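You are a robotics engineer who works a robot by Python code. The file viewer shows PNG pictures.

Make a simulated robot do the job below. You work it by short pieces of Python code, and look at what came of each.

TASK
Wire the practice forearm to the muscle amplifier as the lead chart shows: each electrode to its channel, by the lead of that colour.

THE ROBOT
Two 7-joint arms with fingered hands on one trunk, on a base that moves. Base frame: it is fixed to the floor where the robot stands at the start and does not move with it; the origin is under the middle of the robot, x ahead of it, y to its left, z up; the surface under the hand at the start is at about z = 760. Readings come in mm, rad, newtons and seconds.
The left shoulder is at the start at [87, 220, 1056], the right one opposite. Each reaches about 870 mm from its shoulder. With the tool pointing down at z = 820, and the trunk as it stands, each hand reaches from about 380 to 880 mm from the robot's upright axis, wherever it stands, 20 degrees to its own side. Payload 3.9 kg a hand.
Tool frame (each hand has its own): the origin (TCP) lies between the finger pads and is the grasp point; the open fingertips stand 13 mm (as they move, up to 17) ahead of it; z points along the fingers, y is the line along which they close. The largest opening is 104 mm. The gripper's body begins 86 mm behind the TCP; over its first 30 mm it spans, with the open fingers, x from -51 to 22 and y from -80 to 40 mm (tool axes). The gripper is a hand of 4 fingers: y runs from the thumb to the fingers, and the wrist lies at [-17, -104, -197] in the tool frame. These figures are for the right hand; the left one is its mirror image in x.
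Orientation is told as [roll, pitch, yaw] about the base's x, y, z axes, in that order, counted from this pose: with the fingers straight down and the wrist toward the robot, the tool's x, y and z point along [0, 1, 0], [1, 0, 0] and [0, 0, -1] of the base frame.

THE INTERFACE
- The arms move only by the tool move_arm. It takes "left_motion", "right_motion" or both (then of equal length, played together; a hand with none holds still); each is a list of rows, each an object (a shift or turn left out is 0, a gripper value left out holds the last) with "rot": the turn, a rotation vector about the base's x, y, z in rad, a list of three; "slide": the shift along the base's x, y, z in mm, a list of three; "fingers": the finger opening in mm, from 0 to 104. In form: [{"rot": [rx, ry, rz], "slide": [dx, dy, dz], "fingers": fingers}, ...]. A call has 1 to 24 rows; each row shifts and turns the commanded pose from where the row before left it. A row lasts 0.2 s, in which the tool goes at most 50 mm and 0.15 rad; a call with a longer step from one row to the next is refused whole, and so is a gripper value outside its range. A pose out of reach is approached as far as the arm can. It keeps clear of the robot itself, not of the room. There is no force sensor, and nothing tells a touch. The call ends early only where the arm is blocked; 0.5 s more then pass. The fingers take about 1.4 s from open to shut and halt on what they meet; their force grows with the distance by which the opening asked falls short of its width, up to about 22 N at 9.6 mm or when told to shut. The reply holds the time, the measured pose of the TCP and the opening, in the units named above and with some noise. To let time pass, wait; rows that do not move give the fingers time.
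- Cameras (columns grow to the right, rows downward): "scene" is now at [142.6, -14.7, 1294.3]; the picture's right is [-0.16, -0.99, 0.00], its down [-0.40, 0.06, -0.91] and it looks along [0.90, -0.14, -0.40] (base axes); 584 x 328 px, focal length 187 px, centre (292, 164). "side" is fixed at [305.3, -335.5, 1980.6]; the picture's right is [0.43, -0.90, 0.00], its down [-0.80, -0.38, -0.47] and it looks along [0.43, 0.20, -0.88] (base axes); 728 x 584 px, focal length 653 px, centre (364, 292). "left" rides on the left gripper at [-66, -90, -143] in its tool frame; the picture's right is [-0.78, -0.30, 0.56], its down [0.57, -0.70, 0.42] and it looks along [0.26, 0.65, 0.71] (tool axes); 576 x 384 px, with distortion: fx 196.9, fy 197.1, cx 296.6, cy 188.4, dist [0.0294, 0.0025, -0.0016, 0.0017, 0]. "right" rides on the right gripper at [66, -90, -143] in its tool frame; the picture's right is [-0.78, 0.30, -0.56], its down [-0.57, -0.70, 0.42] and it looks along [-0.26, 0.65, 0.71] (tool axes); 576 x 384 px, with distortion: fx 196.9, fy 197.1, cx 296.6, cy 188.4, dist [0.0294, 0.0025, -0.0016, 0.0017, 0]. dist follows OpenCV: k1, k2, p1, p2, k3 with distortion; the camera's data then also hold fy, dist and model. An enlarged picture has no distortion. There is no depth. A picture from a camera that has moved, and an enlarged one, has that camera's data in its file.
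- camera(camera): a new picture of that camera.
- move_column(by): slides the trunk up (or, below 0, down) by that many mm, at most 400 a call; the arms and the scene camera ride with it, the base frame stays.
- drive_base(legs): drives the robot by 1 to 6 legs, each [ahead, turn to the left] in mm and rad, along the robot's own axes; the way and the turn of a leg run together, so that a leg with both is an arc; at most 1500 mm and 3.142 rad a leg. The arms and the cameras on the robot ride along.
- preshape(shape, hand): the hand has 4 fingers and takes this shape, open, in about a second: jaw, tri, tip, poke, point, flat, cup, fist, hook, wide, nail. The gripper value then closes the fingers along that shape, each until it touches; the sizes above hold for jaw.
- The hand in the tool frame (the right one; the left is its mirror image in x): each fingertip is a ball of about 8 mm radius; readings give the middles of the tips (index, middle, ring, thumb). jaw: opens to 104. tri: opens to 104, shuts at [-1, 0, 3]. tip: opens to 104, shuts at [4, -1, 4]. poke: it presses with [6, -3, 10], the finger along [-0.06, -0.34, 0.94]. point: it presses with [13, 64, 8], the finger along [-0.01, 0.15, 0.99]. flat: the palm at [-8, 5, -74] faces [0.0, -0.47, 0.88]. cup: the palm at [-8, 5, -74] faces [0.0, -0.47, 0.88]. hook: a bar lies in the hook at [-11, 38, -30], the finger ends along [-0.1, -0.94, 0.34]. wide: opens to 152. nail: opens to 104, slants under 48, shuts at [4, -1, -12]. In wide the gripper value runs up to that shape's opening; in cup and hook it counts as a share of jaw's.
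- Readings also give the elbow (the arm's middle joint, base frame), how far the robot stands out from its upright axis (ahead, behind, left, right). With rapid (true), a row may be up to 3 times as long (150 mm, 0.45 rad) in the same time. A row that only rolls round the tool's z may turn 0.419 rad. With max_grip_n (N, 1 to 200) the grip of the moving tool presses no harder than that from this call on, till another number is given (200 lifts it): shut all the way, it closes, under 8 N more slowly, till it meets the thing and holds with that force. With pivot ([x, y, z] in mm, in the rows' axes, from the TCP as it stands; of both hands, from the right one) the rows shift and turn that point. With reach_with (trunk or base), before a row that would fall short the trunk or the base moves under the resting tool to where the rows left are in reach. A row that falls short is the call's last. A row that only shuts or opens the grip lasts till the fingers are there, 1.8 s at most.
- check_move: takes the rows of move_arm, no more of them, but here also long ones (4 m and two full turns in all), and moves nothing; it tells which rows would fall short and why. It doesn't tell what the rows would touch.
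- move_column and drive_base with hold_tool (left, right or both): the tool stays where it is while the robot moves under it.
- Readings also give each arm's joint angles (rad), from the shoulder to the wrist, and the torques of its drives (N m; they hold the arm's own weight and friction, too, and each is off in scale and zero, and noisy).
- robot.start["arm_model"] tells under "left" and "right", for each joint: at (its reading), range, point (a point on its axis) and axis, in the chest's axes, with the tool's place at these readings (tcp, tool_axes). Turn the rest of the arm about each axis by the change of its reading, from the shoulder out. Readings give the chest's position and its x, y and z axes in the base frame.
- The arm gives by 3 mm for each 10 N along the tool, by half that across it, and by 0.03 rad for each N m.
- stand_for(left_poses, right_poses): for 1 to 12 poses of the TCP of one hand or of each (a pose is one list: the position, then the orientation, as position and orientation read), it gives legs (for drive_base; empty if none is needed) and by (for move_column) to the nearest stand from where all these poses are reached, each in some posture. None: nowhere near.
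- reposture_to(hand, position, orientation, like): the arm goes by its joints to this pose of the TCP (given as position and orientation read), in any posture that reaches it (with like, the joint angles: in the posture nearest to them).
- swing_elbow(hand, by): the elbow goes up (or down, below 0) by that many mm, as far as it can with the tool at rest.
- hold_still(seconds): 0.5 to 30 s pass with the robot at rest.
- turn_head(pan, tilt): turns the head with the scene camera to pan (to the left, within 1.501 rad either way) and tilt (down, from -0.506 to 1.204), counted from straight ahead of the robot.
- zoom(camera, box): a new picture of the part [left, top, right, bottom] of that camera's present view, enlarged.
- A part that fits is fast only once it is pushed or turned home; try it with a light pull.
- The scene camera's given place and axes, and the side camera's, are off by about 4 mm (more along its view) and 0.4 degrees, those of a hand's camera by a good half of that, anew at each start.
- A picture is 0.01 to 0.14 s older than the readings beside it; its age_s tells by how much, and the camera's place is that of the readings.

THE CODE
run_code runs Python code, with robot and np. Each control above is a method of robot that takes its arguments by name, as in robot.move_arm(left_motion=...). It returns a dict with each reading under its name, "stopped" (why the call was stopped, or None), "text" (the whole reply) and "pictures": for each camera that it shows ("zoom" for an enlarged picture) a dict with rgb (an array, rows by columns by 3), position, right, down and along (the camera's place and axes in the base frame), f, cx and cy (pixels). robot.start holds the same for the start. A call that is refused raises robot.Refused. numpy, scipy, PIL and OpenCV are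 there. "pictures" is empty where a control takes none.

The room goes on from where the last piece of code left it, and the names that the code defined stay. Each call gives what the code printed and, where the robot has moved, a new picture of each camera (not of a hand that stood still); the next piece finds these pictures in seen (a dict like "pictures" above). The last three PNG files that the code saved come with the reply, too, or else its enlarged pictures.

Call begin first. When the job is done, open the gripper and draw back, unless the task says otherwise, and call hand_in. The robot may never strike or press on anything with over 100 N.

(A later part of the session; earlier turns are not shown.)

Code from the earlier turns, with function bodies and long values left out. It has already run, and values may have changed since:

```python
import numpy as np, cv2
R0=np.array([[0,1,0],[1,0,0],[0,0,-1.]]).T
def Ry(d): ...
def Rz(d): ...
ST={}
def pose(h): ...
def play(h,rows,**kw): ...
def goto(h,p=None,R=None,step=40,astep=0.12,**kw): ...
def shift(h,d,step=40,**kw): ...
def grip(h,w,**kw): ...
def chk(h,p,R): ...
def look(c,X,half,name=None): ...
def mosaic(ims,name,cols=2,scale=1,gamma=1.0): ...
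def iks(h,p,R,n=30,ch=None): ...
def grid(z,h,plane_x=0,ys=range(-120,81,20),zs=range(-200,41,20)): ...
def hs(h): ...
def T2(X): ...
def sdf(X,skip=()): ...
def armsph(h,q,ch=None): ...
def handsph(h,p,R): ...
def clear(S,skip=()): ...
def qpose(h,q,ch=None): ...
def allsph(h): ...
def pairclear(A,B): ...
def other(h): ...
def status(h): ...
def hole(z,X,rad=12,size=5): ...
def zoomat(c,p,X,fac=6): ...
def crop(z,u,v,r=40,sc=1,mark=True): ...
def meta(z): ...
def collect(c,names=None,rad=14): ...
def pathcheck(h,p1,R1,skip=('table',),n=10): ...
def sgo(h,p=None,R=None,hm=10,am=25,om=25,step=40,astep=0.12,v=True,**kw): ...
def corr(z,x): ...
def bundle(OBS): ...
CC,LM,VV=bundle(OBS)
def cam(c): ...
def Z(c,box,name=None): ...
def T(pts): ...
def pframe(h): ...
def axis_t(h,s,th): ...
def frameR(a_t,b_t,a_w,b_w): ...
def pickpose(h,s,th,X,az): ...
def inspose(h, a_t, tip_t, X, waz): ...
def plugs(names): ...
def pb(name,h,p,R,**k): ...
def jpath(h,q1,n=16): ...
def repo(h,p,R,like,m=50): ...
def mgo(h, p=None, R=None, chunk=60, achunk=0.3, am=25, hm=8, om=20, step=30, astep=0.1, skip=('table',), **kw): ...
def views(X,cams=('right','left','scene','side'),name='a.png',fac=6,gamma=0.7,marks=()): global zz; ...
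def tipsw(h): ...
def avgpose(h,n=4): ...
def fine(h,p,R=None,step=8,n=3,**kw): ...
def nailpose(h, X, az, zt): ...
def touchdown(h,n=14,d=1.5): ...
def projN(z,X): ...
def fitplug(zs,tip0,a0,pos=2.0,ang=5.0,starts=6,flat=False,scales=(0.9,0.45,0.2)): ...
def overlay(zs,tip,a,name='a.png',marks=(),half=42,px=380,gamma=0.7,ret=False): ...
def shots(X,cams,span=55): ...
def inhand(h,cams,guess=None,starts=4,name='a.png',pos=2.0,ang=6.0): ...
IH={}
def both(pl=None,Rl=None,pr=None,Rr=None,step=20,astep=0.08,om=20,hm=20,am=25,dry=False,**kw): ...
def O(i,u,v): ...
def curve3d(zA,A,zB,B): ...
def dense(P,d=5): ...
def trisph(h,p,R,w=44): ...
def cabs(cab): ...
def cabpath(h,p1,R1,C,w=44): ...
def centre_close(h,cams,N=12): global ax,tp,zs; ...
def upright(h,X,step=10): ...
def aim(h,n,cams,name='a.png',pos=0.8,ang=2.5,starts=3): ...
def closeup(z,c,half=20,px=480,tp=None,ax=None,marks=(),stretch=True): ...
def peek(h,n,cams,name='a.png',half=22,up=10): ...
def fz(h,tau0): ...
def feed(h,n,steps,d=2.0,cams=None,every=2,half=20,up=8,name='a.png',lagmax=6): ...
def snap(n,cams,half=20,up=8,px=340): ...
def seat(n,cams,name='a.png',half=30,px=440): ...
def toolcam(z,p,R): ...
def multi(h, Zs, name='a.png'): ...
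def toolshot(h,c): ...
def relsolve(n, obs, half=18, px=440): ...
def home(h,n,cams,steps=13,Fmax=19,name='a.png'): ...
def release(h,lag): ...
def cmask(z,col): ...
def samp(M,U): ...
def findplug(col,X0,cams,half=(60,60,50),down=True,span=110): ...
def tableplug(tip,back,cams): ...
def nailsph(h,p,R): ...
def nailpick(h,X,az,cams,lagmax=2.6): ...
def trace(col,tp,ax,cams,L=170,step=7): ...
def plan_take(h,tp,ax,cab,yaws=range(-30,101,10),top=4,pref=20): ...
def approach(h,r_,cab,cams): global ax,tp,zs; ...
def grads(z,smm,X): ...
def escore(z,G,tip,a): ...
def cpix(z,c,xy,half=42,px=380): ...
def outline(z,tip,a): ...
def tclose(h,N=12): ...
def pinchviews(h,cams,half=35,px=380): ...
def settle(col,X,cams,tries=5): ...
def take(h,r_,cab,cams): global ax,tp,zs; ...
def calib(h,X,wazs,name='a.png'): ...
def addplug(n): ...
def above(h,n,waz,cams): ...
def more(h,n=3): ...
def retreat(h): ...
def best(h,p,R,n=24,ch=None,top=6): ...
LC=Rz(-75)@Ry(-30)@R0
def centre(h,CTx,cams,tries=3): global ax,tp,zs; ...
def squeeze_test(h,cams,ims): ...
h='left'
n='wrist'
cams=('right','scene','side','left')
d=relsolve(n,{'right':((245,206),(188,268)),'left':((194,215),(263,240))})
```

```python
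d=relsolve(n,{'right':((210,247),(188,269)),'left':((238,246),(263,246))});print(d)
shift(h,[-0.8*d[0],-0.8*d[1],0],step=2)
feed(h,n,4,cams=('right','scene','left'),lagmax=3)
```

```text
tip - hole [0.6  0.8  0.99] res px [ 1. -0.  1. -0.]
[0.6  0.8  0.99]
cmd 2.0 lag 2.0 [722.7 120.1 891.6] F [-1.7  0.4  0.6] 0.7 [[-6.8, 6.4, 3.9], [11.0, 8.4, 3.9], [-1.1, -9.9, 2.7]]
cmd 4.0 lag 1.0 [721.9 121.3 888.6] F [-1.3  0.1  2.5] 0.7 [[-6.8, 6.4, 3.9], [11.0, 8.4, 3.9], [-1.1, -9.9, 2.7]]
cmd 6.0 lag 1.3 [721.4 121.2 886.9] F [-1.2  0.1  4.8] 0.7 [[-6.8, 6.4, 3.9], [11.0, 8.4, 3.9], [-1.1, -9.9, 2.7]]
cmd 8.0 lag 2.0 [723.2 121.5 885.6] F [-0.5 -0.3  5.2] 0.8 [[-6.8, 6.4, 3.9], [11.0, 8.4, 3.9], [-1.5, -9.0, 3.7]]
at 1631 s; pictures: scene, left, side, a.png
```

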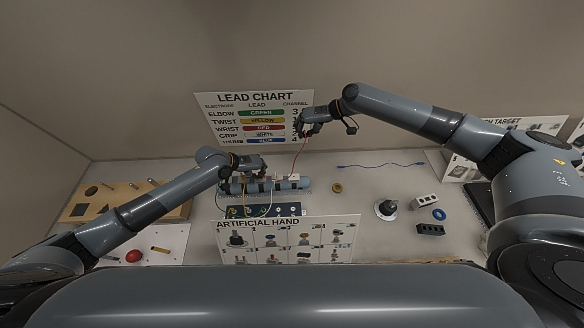

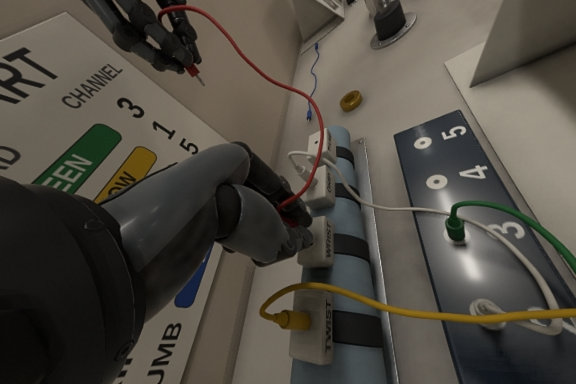

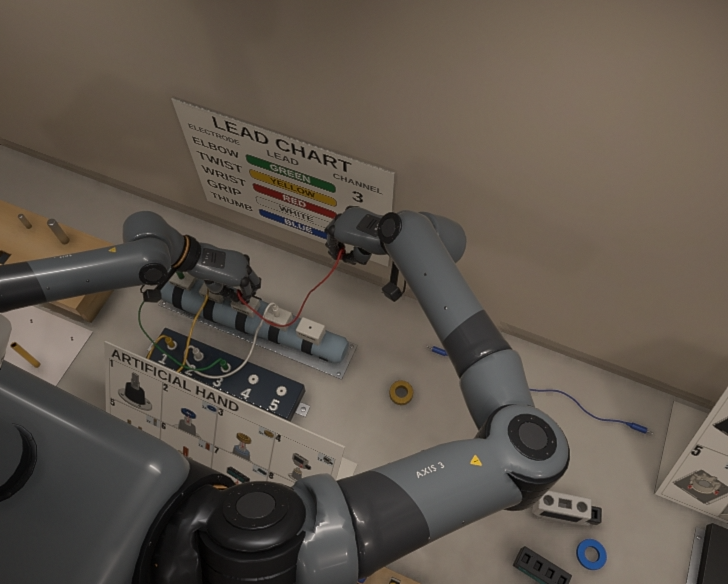

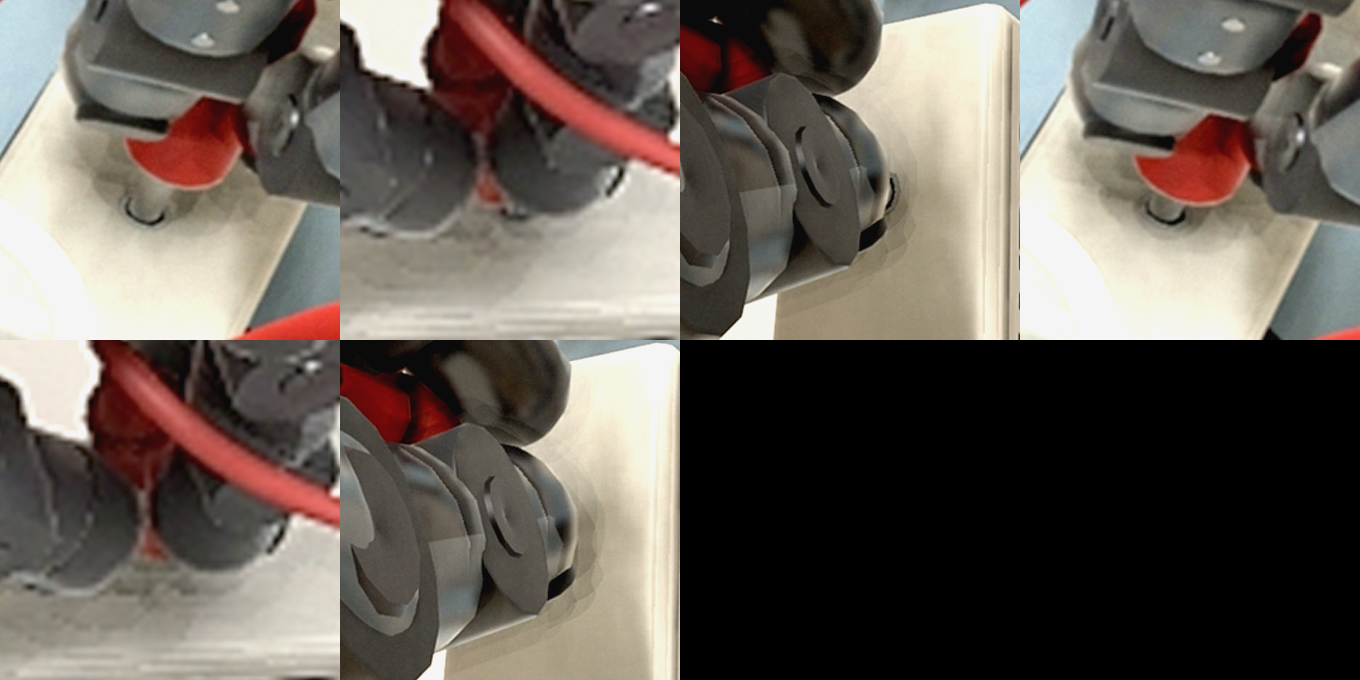

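```python
lag=home(h,n,('right','scene'));print(lag)
```

```text
1.5:z884.4 F2 | 3.0:z884.0 F5 | 4.5:z883.9 F6 | 6.0:z883.0 F9 | 7.5:z882.0 F11 | 9.0:z880.4 F9 | 10.5:z878.7 F9 | 12.0:z877.2 F7 | 13.5:z877.0 F11 | 15.0:z876.6 F16 | 16.5:z876.4 F17 [723.5 120.3 876.4] [-2.  4. 17.] 0.5 [[-7.5, 3.7, 2.9], [11.0, 8.4, 3.9], [0.2, -9.2, 1.6]]
7.7999999999999545
at 1642 s; pictures: scene, left, side, a.png
```

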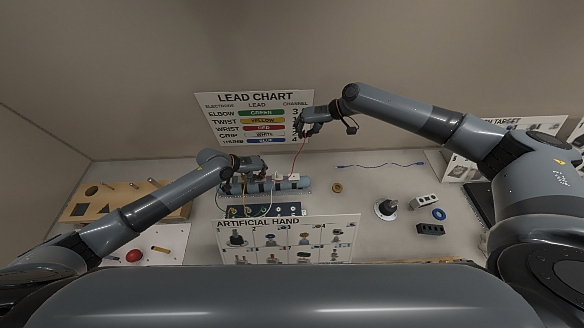

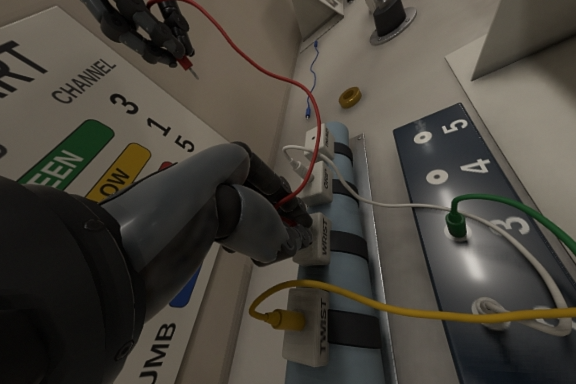

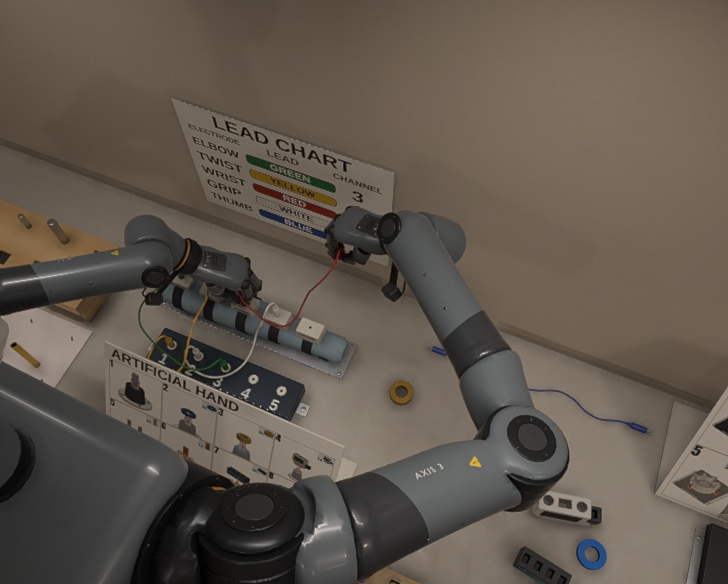

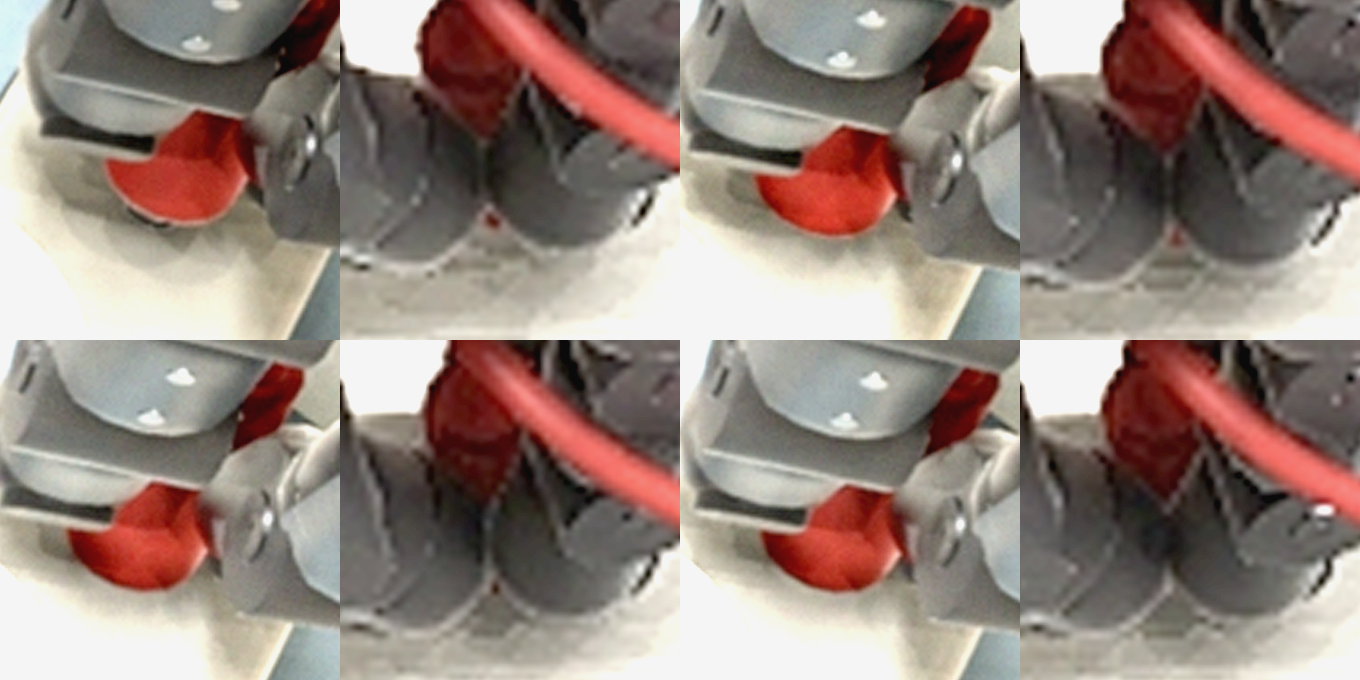

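```python
shift(h,[0,0,max(0,lag-2)],step=2);grip(h,26);retreat(h);addplug(n);status(h);seat(n,('right','scene','side','left'));print(ST['right_grip_width'],np.array(ST['right_fingertips'])[[0,1,3]].tolist())
```

```text
left hand (46.2, 'plugwrist', 0) arm (106.3, 'card', 10) other arm 126.8
wrist right gap 2.50 (-0.5, -0.5) score 11
wrist scene gap 0.25 (-0.5, 0) score 56
wrist side gap 0.25 (-0.5, -0.5) score 51
wrist left gap -0.25 (-0.5, 0.5) score 59
0.8 [[6.4, 6.5, 4.1], [-10.2, 8.5, 3.5], [0.7, -9.4, 2.2]]
at 1647 s; pictures: scene, left, side, a.png
```

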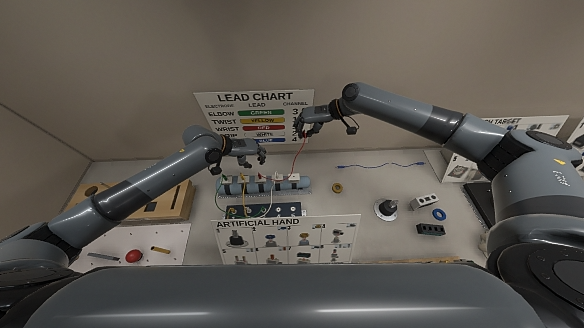

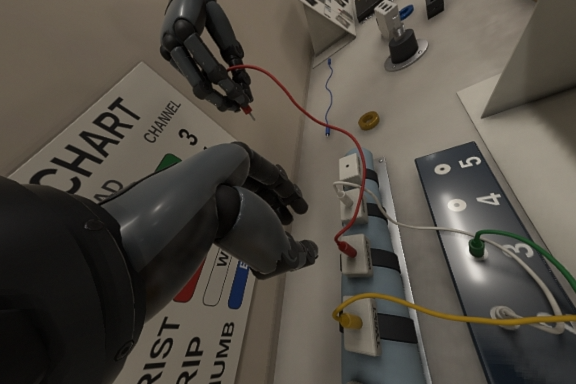

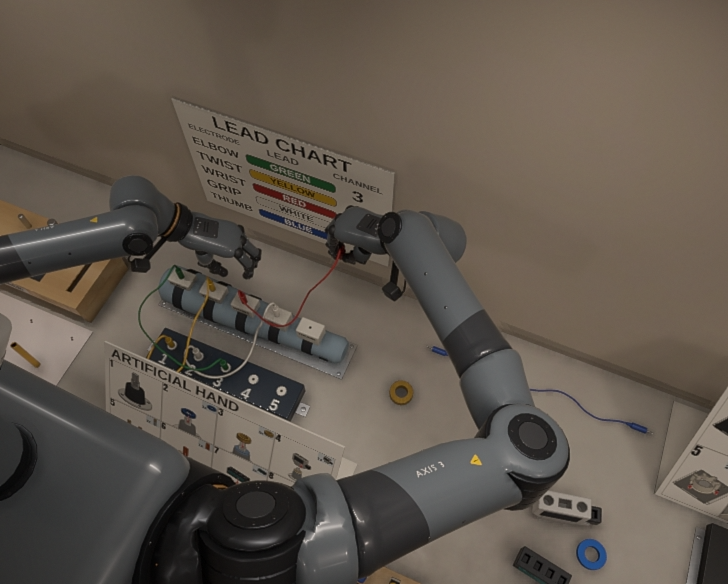

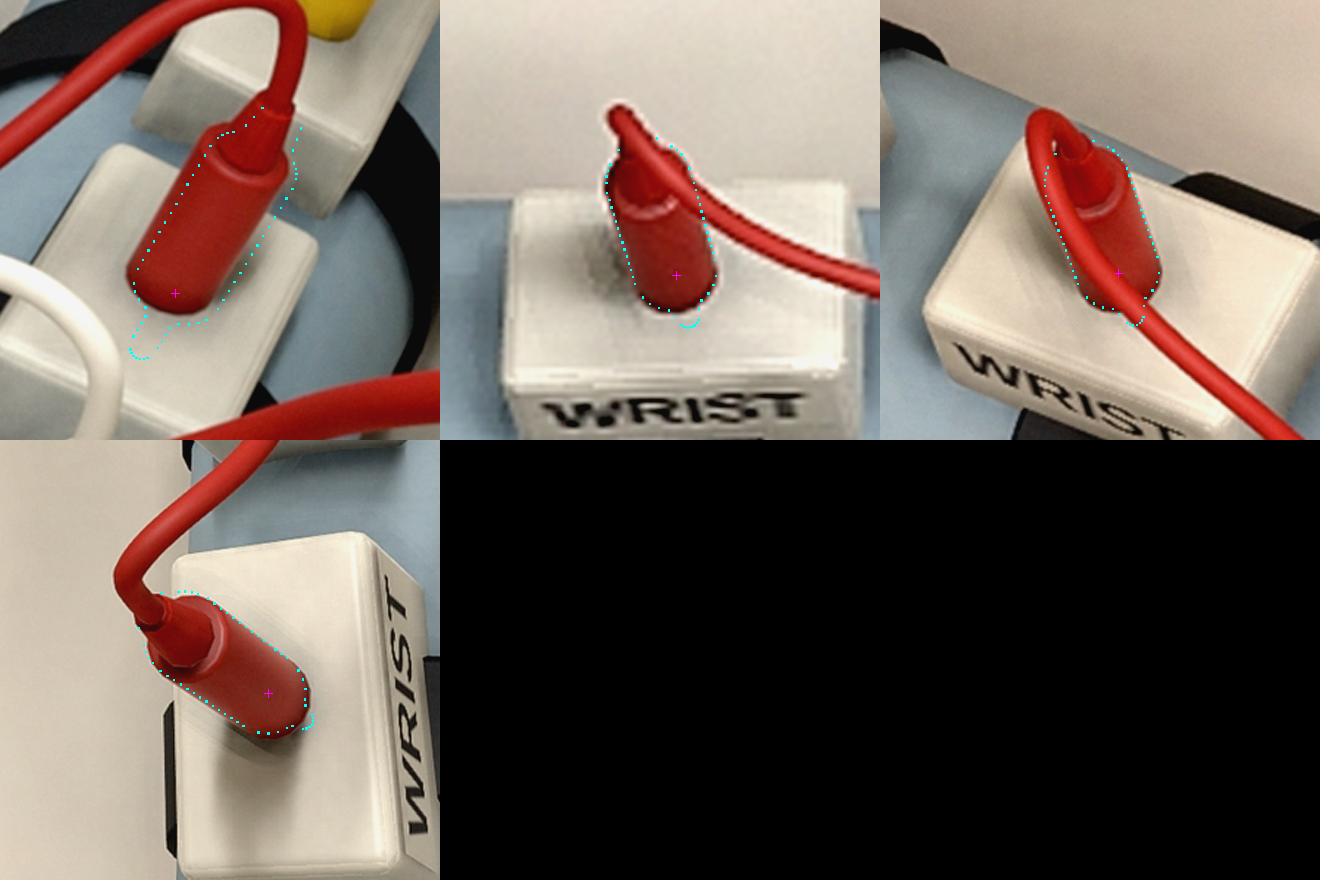

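```python
shift('left',[15,20,25],step=15);mgo('left',np.array([818,225,975.]),LC);print(cam('left')['position'])
h='right';n='5';Xc=np.array([705,-5,965.]);calib(h,Xc,[-120,-90,-58])
```

```text
left [819.5, 226.3, 974.5] [ -0.2 -29.8 -74.9] w 27.4 q [0.389, 0.81, -0.311, 1.344, 2.009, -1.183, -1.405] elb [444.3, 418.7, 1173.3] chest [241.5, -0.3, 1348.5]
left hand (40.3, 'wall', 15) arm (66.1, 'wall', 14) other arm 219.6
[ 715.79  355.18 1055.29]
right [700.4, -4.2, 1000.9] [ 1.9 -7.1 50.6] w 1.9 q [0.684, 0.988, -1.251, 2.196, 0.49, -0.738, 0.695] elb [484.0, -427.5, 1230.3] chest [242.1, -0.7, 1348.8]
right hand (95.6, 'pluggrip', 0) arm (87.3, 'card', 13) other arm 191.1
right [705.2, -8.8, 997.6] [ 1.8 -7.7 80.8] w 1.7 q [1.121, 1.056, -1.517, 2.073, 1.463, -0.447, -0.26] elb [538.5, -419.1, 1315.7] chest [242.3, -0.3, 1349.7]
right hand (95.5, 'pluggrip', 0) arm (151.0, 'card', 13) other arm 195.2
right [703.4, -6.5, 998.1] [  1.7  -7.3 112.8] w 1.7 q [1.117, 0.867, -1.323, 1.761, 2.051, -0.946, -1.147] elb [565.1, -376.9, 1297.1] chest [242.3, -0.0, 1349.9]
right hand (98.0, 'wall', 27) arm (118.4, 'wall', 14) other arm 182.2
right tool tip [-4.23 -1.41 35.9 ] axis [-0.062, -0.1, 0.993] res [(0.5, 0.2, 60), (0.7, -0.1, 61), (0.4, 0.1, 61)]
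right tool tip [-4.26 -1.44 35.95] axis [-0.062, -0.098, 0.993] res [(0.5, 0.1, 60), (0.7, -0.2, 61), (0.3, 0.1, 61)]
1.7 [[6.4, 6.2, 4.5], [-10.2, 8.5, 3.5], [-0.6, -9.9, 2.6]]
at 1657 s; pictures: scene, right, left, side, a.png
```

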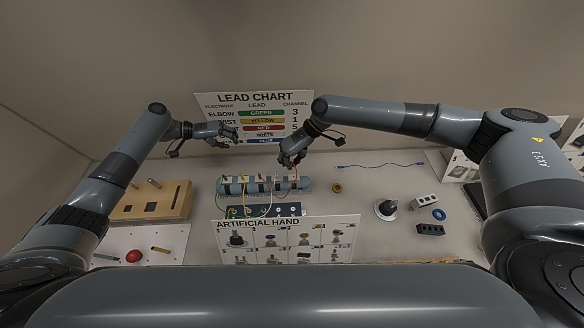

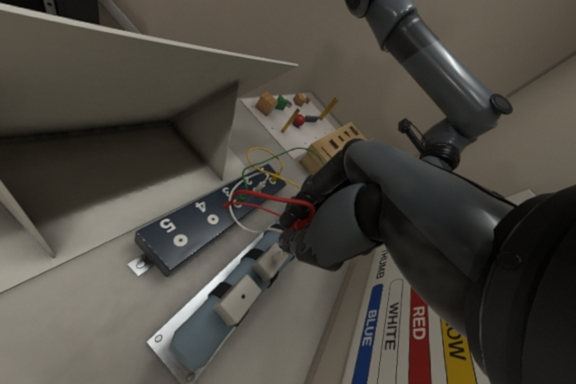

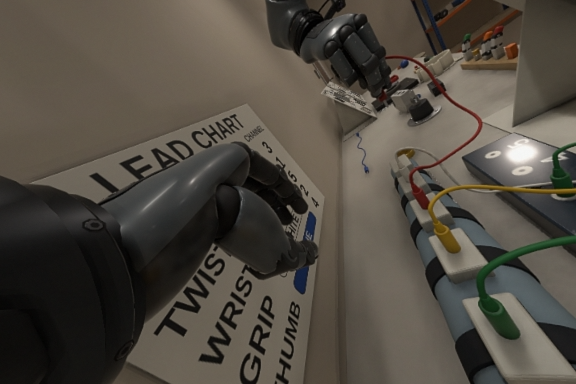

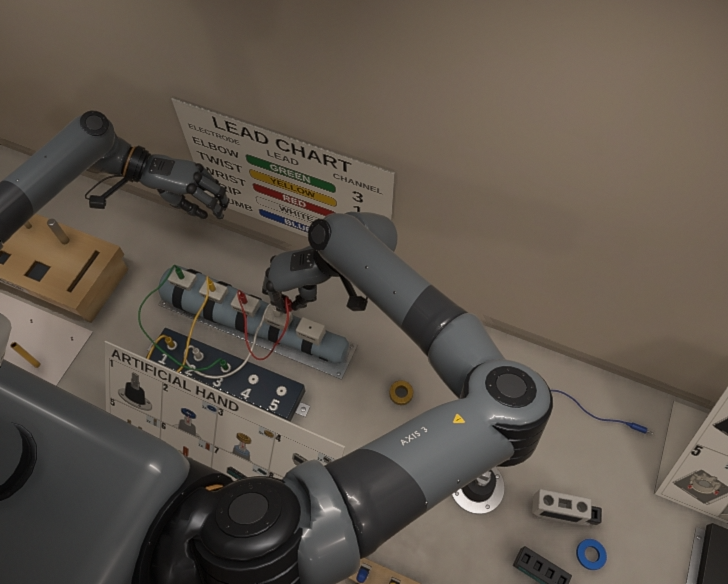

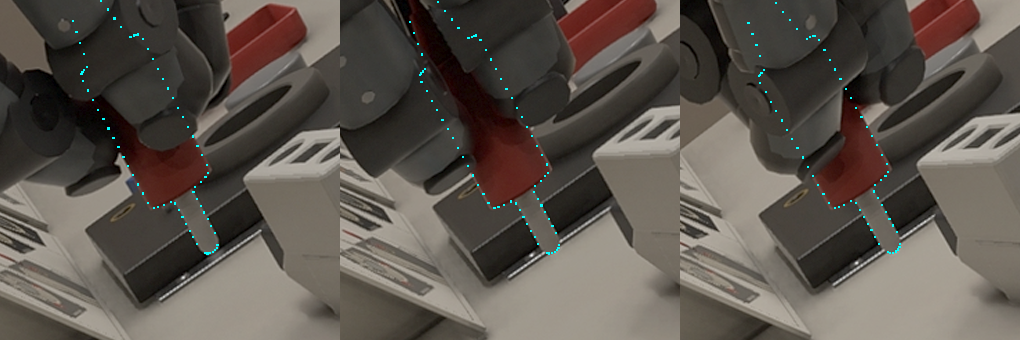

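```python
t,a=IH[h]
for waz in (-40,-50,-60):
    p_,R_=inspose(h,a,t,LM[n]-[0,0,16],waz)
    print(waz,clear(trisph(h,p_,R_,3),('amp','table')),clear(trisph(h,p_,R_,32),('amp','table')),pathcheck(h,p_,R_,skip=('table','amp')))
cams=('left','scene','side','right')
if mgo(h,*inspose(h,a,t,LM[n]+[30,0,140],-50),chunk=60): above(h,n,-50,cams)
```

```text
-40 (34.1, 'strut', 1) (25.8, 'strut', 1) ((28.9, 'strut', 1), (82.2, 'card', 9), 185.3, array([ 0.9 ,  0.62, -1.51,  1.51,  1.91, -0.93, -1.49]))
-50 (35.1, 'strut', 1) (29.0, 'strut', 1) ((31.2, 'strut', 1), (71.7, 'card', 9), 185.4, array([ 0.88,  0.68, -1.52,  1.6 ,  1.87, -0.78, -1.34]))
-60 (35.0, 'strut2', 28) (32.9, 'strut', 1) ((34.2, 'strut', 1), (57.9, 'card', 10), 185.6, array([ 0.87,  0.74, -1.56,  1.68,  1.81, -0.62, -1.16]))
right [644.6, -17.3, 971.8] [  3.4  -5.7 117.9] w 1.7 q [1.072, 0.909, -1.382, 1.908, 1.965, -0.925, -1.124] elb [557.2, -390.1, 1289.4] chest [242.1, -0.4, 1349.9]
right hand (88.7, 'strut2', 0) arm (165.0, 'wall', 14) other arm 215.3
seated clearance (35.1, 'strut', 1) (35.1, 'strut', 1)
right [616.4, -18.0, 904.1] [  3.5  -5.7 117.8] w 1.7 q [0.981, 0.852, -1.475, 1.869, 1.869, -0.82, -1.162] elb [546.5, -383.5, 1258.7] chest [240.2, -0.9, 1347.4]
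right hand (44.4, 'strut2', 2) arm (113.7, 'card', 12) other arm 230.0
right [614.3, -17.0, 853.4] [  3.5  -5.7 117.8] w 1.7 q [0.913, 0.757, -1.504, 1.723, 1.855, -0.794, -1.258] elb [544.3, -362.9, 1232.1] chest [241.9, 0.4, 1350.2]
right hand (39.9, 'strut', 0) arm (87.3, 'card', 10) other arm 236.5
right hand (27.3, 'amp', 16) arm (80.5, 'card', 10) other arm 239.3
predicted tip - hole [-0.91 -0.01  2.89] tilt [-0.53  0.01] 2.6 [[6.4, 6.2, 4.5], [-10.2, 8.5, 3.5], [-0.6, -9.9, 2.6]]
at 1666 s; pictures: scene, right, side, a.png
```

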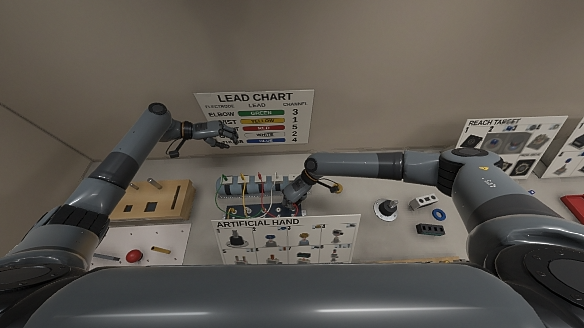

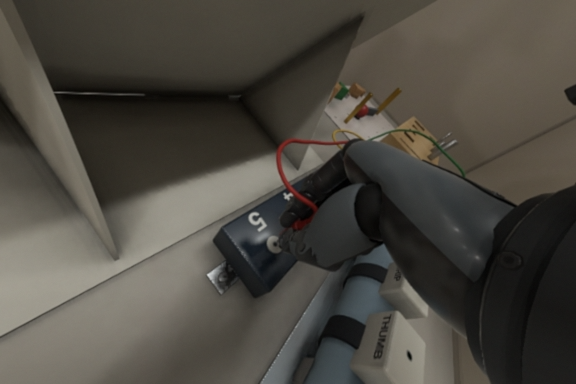

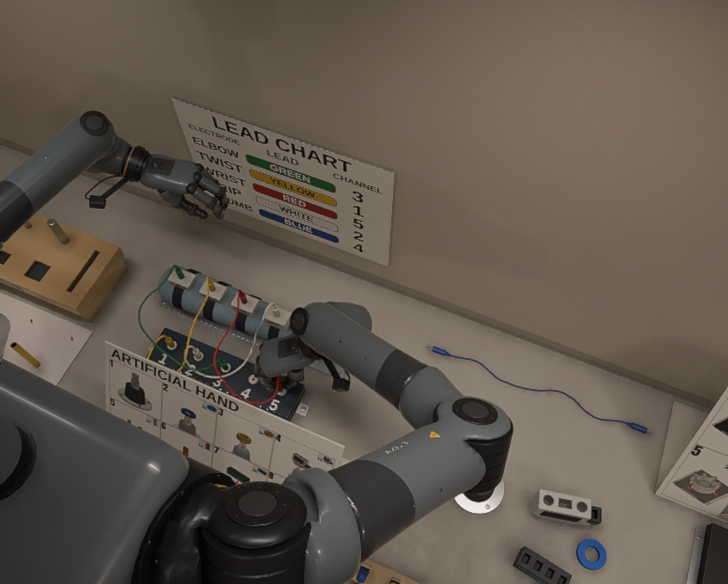

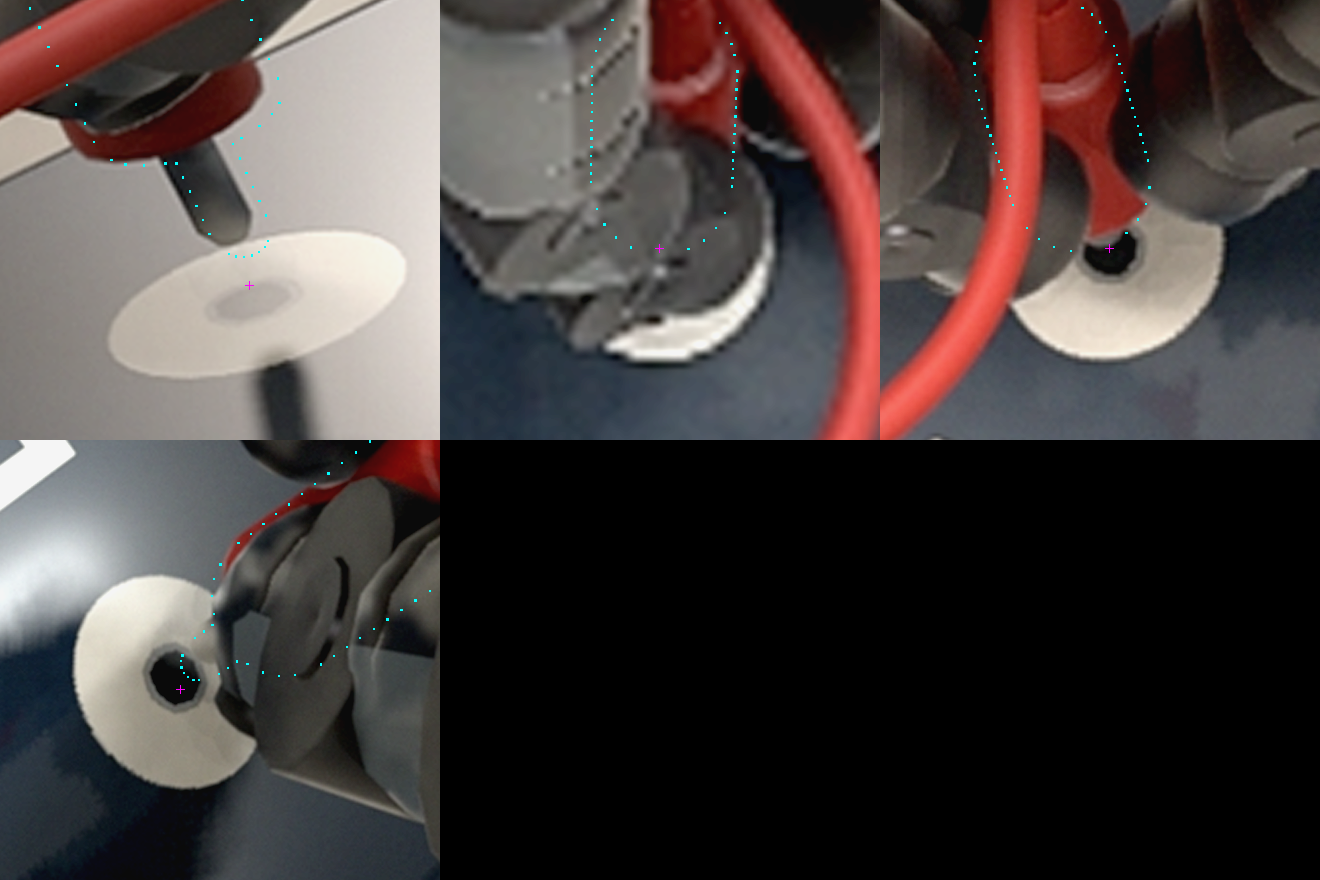

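```python
d=relsolve(n,{'left':((224,218),(253,302)),'right':((210,200),(175,237))});print(d)
shift(h,[-0.85*d[0],-0.85*d[1],-(d[2]-1.8)],step=2);peek(h,n,cams,half=18,up=7)
```

```text
tip - hole [-0.71 -0.73  6.49] res px [ 0. -0.  0.  0.]
[-0.71 -0.73  6.49]
predicted tip - hole [-0.06  1.34 -0.71] tilt [-0.53  0.01] 2.6 [[6.4, 6.2, 4.5], [-10.2, 8.5, 3.5], [-0.6, -9.9, 2.6]]
at 1668 s; pictures: scene, right, side, a.png
```

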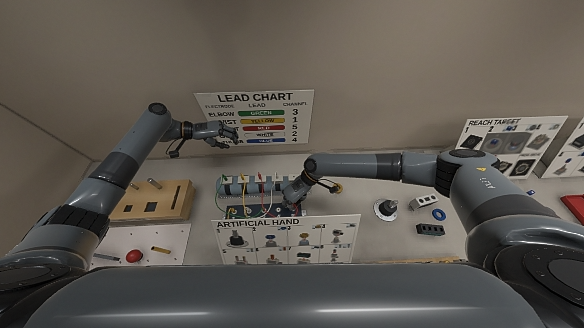

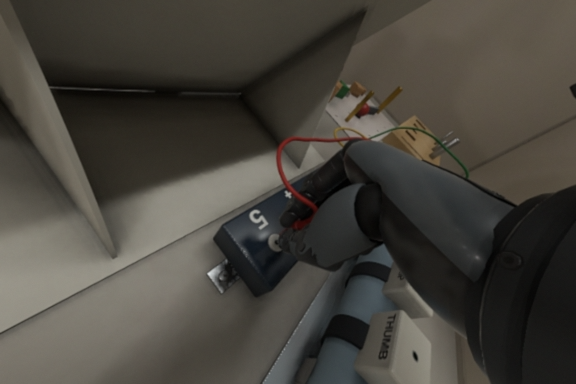

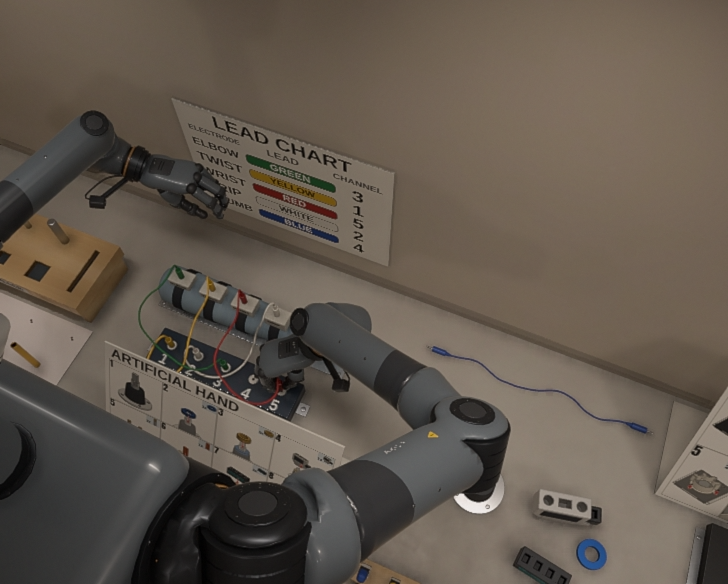

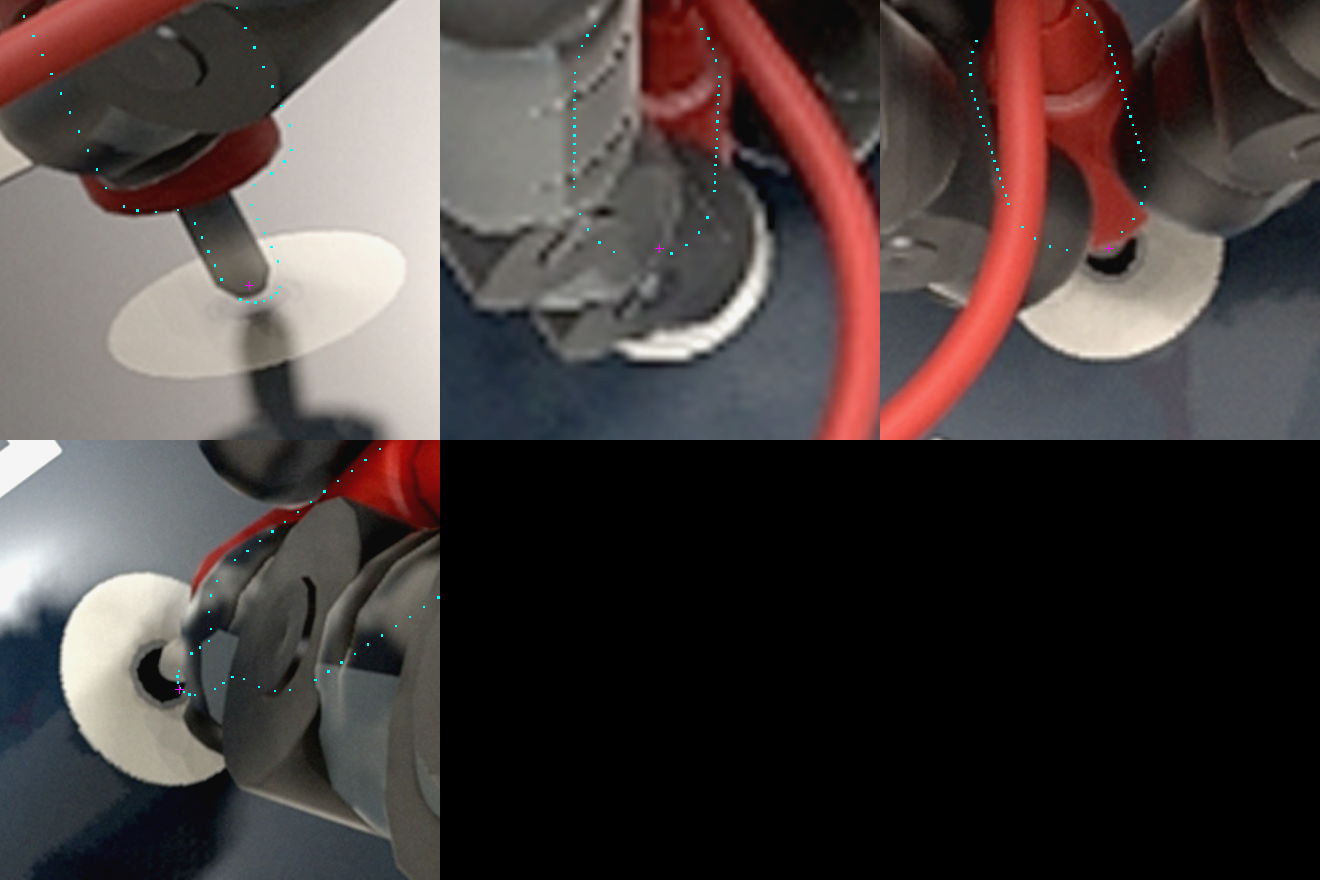

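```python
d=relsolve(n,{'left':((243,270),(253,302)),'right':((182,220),(163,234))});print(d)
shift(h,[-0.8*d[0],-0.8*d[1],0],step=2)
feed(h,n,4,cams=('left','side','right'),lagmax=3)
```

```text
tip - hole [-0.14  0.06  1.64] res px [-1.  1. -1. -2.]
[-0.14  0.06  1.64]
cmd 2.0 lag 0.4 [616.6 -17.1 831.1] F [-0.1 -0.6 -0.3] 2.7 [[6.4, 6.2, 4.5], [-10.2, 8.5, 3.5], [-0.5, -11.3, 1.8]]
cmd 4.0 lag 1.1 [616.  -15.7 829.8] F [ 0.  -0.6 -0.9] 2.8 [[6.4, 6.2, 4.5], [-10.2, 8.5, 3.5], [-0.5, -11.3, 1.8]]
cmd 6.0 lag -0.1 [615.6 -17.8 826.6] F [-0.  -1.5  1.7] 2.8 [[6.4, 6.2, 4.5], [-10.2, 8.5, 3.5], [-0.5, -11.3, 1.8]]
cmd 8.0 lag 1.8 [616.9 -16.2 826.5] F [-0.2 -0.3  4.3] 2.7 [[6.4, 6.2, 4.5], [-10.2, 8.5, 3.5], [-1.2, -10.6, 2.4]]
at 1670 s; pictures: scene, right, side, a.png
```

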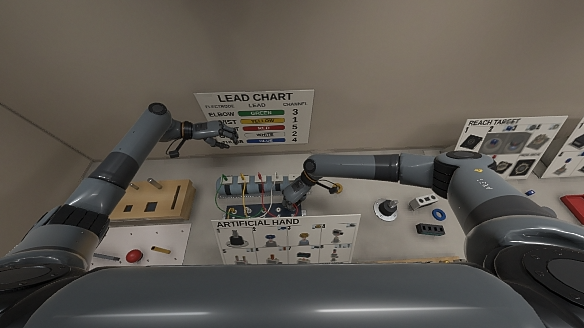

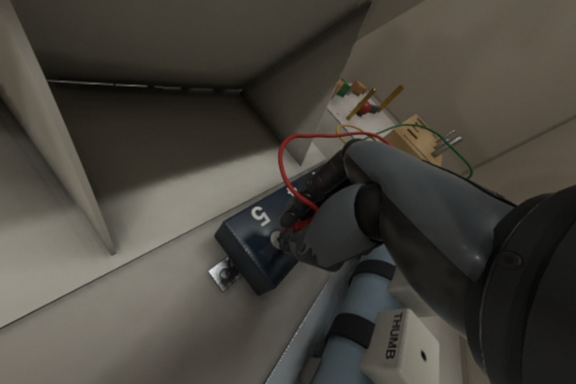

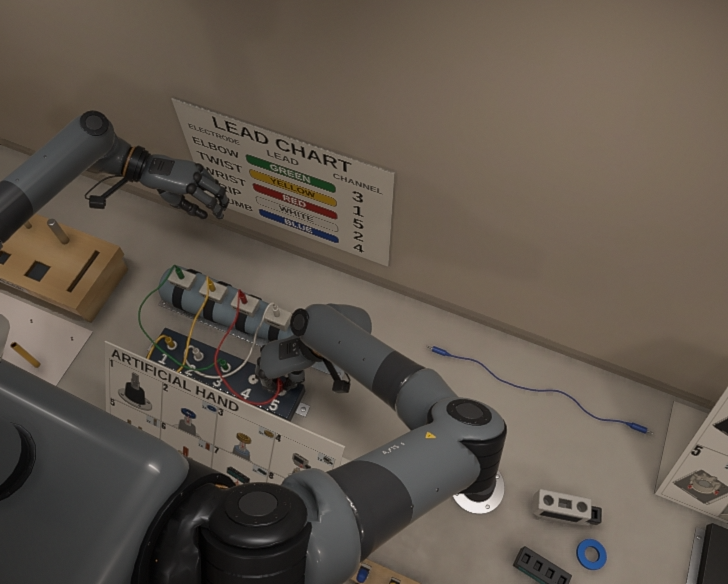

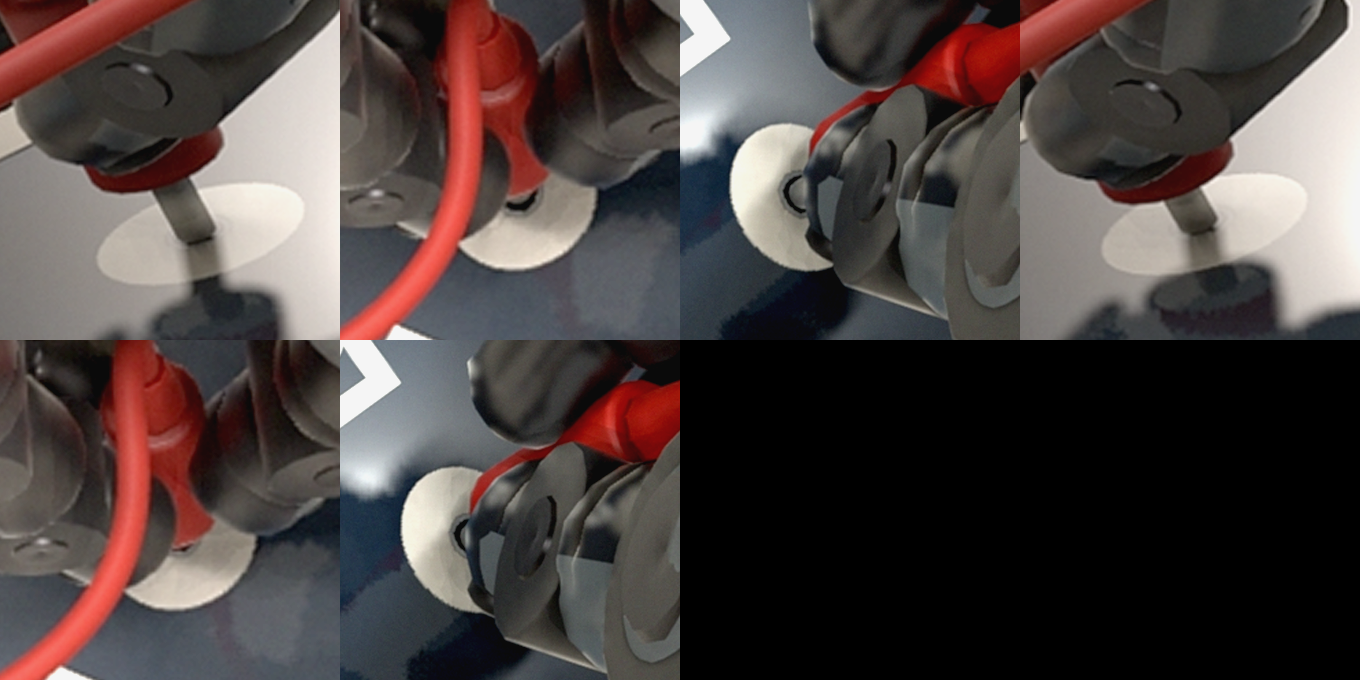

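```python
lag=home(h,n,('left','side'));print(lag)
```

```text
1.5:z825.3 F-2 | 3.0:z823.9 F-2 | 4.5:z823.4 F3 | 6.0:z822.9 F6 | 7.5:z820.7 F5 | 9.0:z820.4 F7 | 10.5:z820.9 F9 | 12.0:z816.1 F4 | 13.5:z816.3 F7 | 15.0:z816.0 F12 | 16.5:z815.9 F15 | 18.0:z815.3 F16 | 19.5:z814.9 F20 [614.5 -16.6 814.9] [-2. -4. 20.] 2.7 [[6.3, 5.0, 2.7], [-10.9, 7.6, 3.3], [0.0, -8.5, 1.7]]
8.199999999999932
at 1683 s; pictures: scene, right, side, a.png
```

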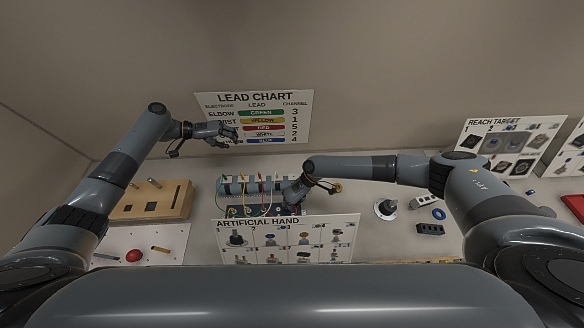

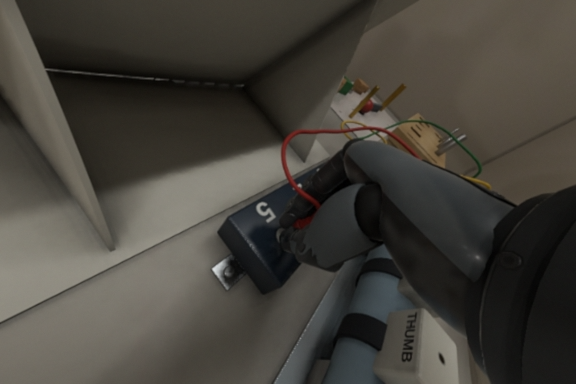

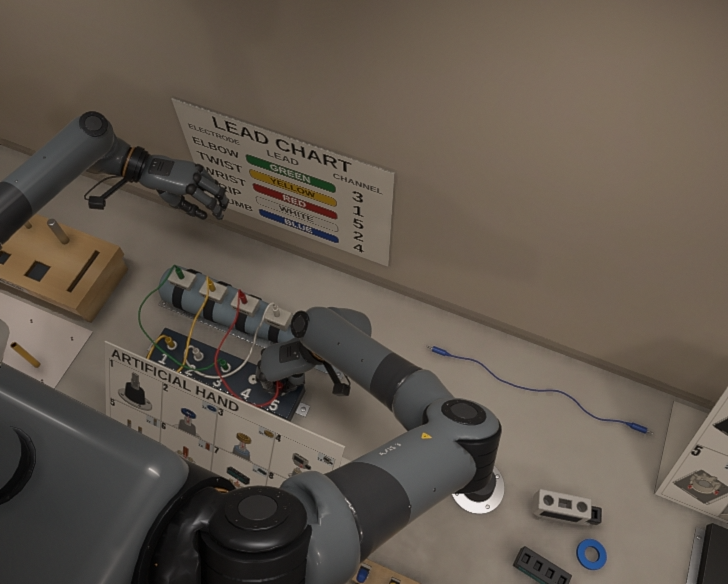

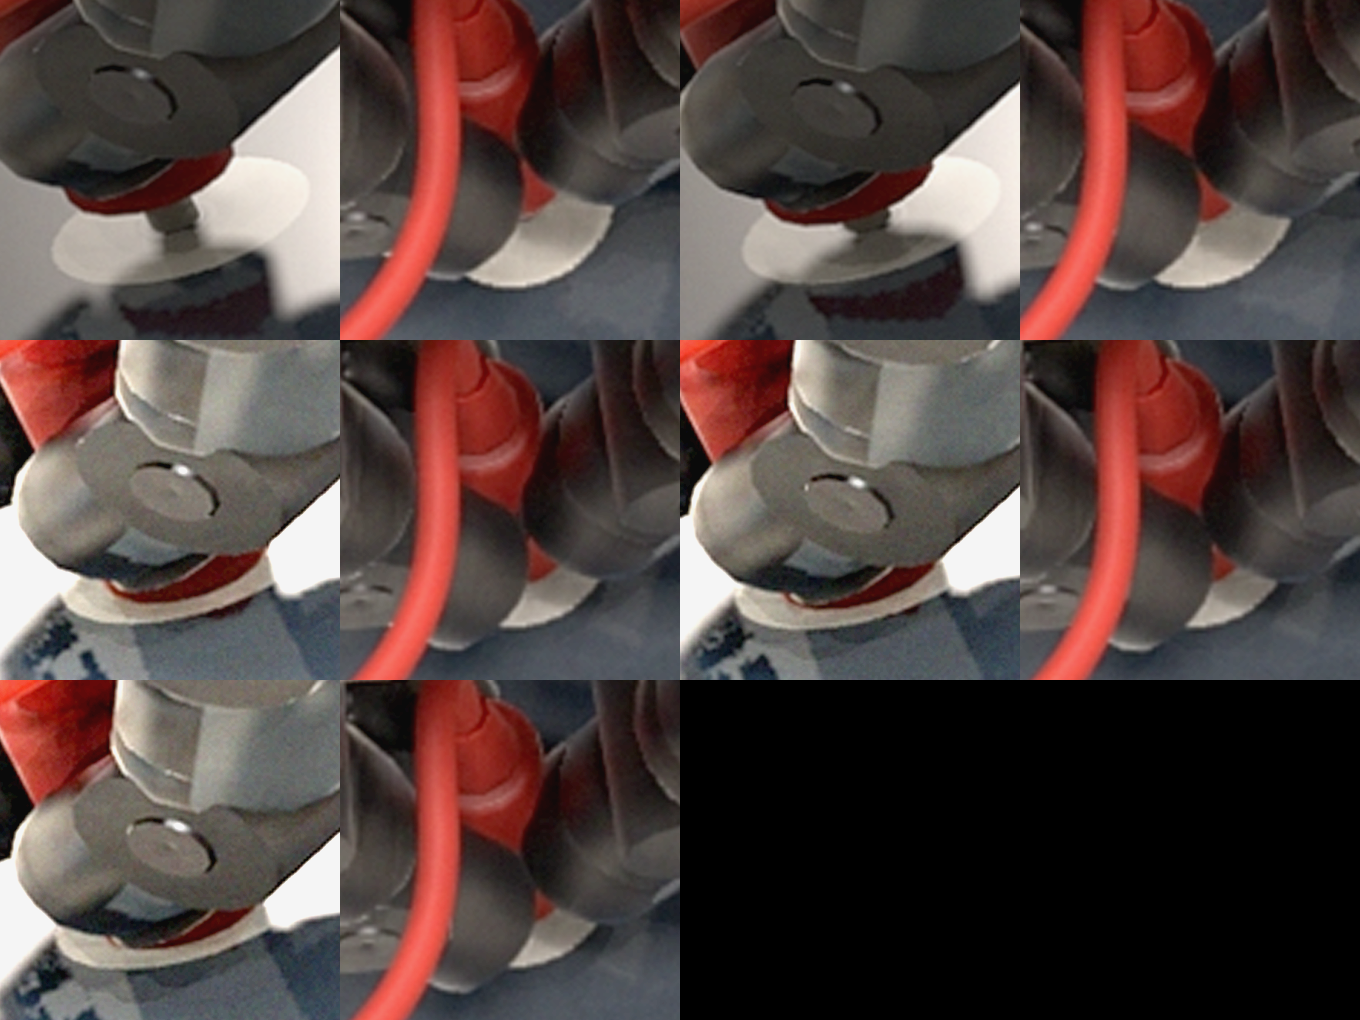

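```python
shift(h,[0,0,max(0,lag-2)],step=2);grip(h,30);shift(h,[0,0,30],step=8)
p,R=pose(h);shift(h,R@np.array([-10,0,0.])+[0,0,18],step=6);shift(h,R@np.array([-8,0,0.])+[0,0,50],step=12);addplug(n);status(h)
seat(n,('left','scene','side','right'))
```

```text
right hand (58.5, 'plug5', 16) arm (131.0, 'card', 11) other arm 211.5
5 left gap -0.25 (-0.5, 0) score 43
5 scene gap 1.25 (-0.5, 0.5) score 40
5 side gap 1.75 (-0.5, -0.5) score 32
5 right gap 4.25 (-0.5, -0.5) score 44
at 1690 s; pictures: scene, right, side, a.png
```

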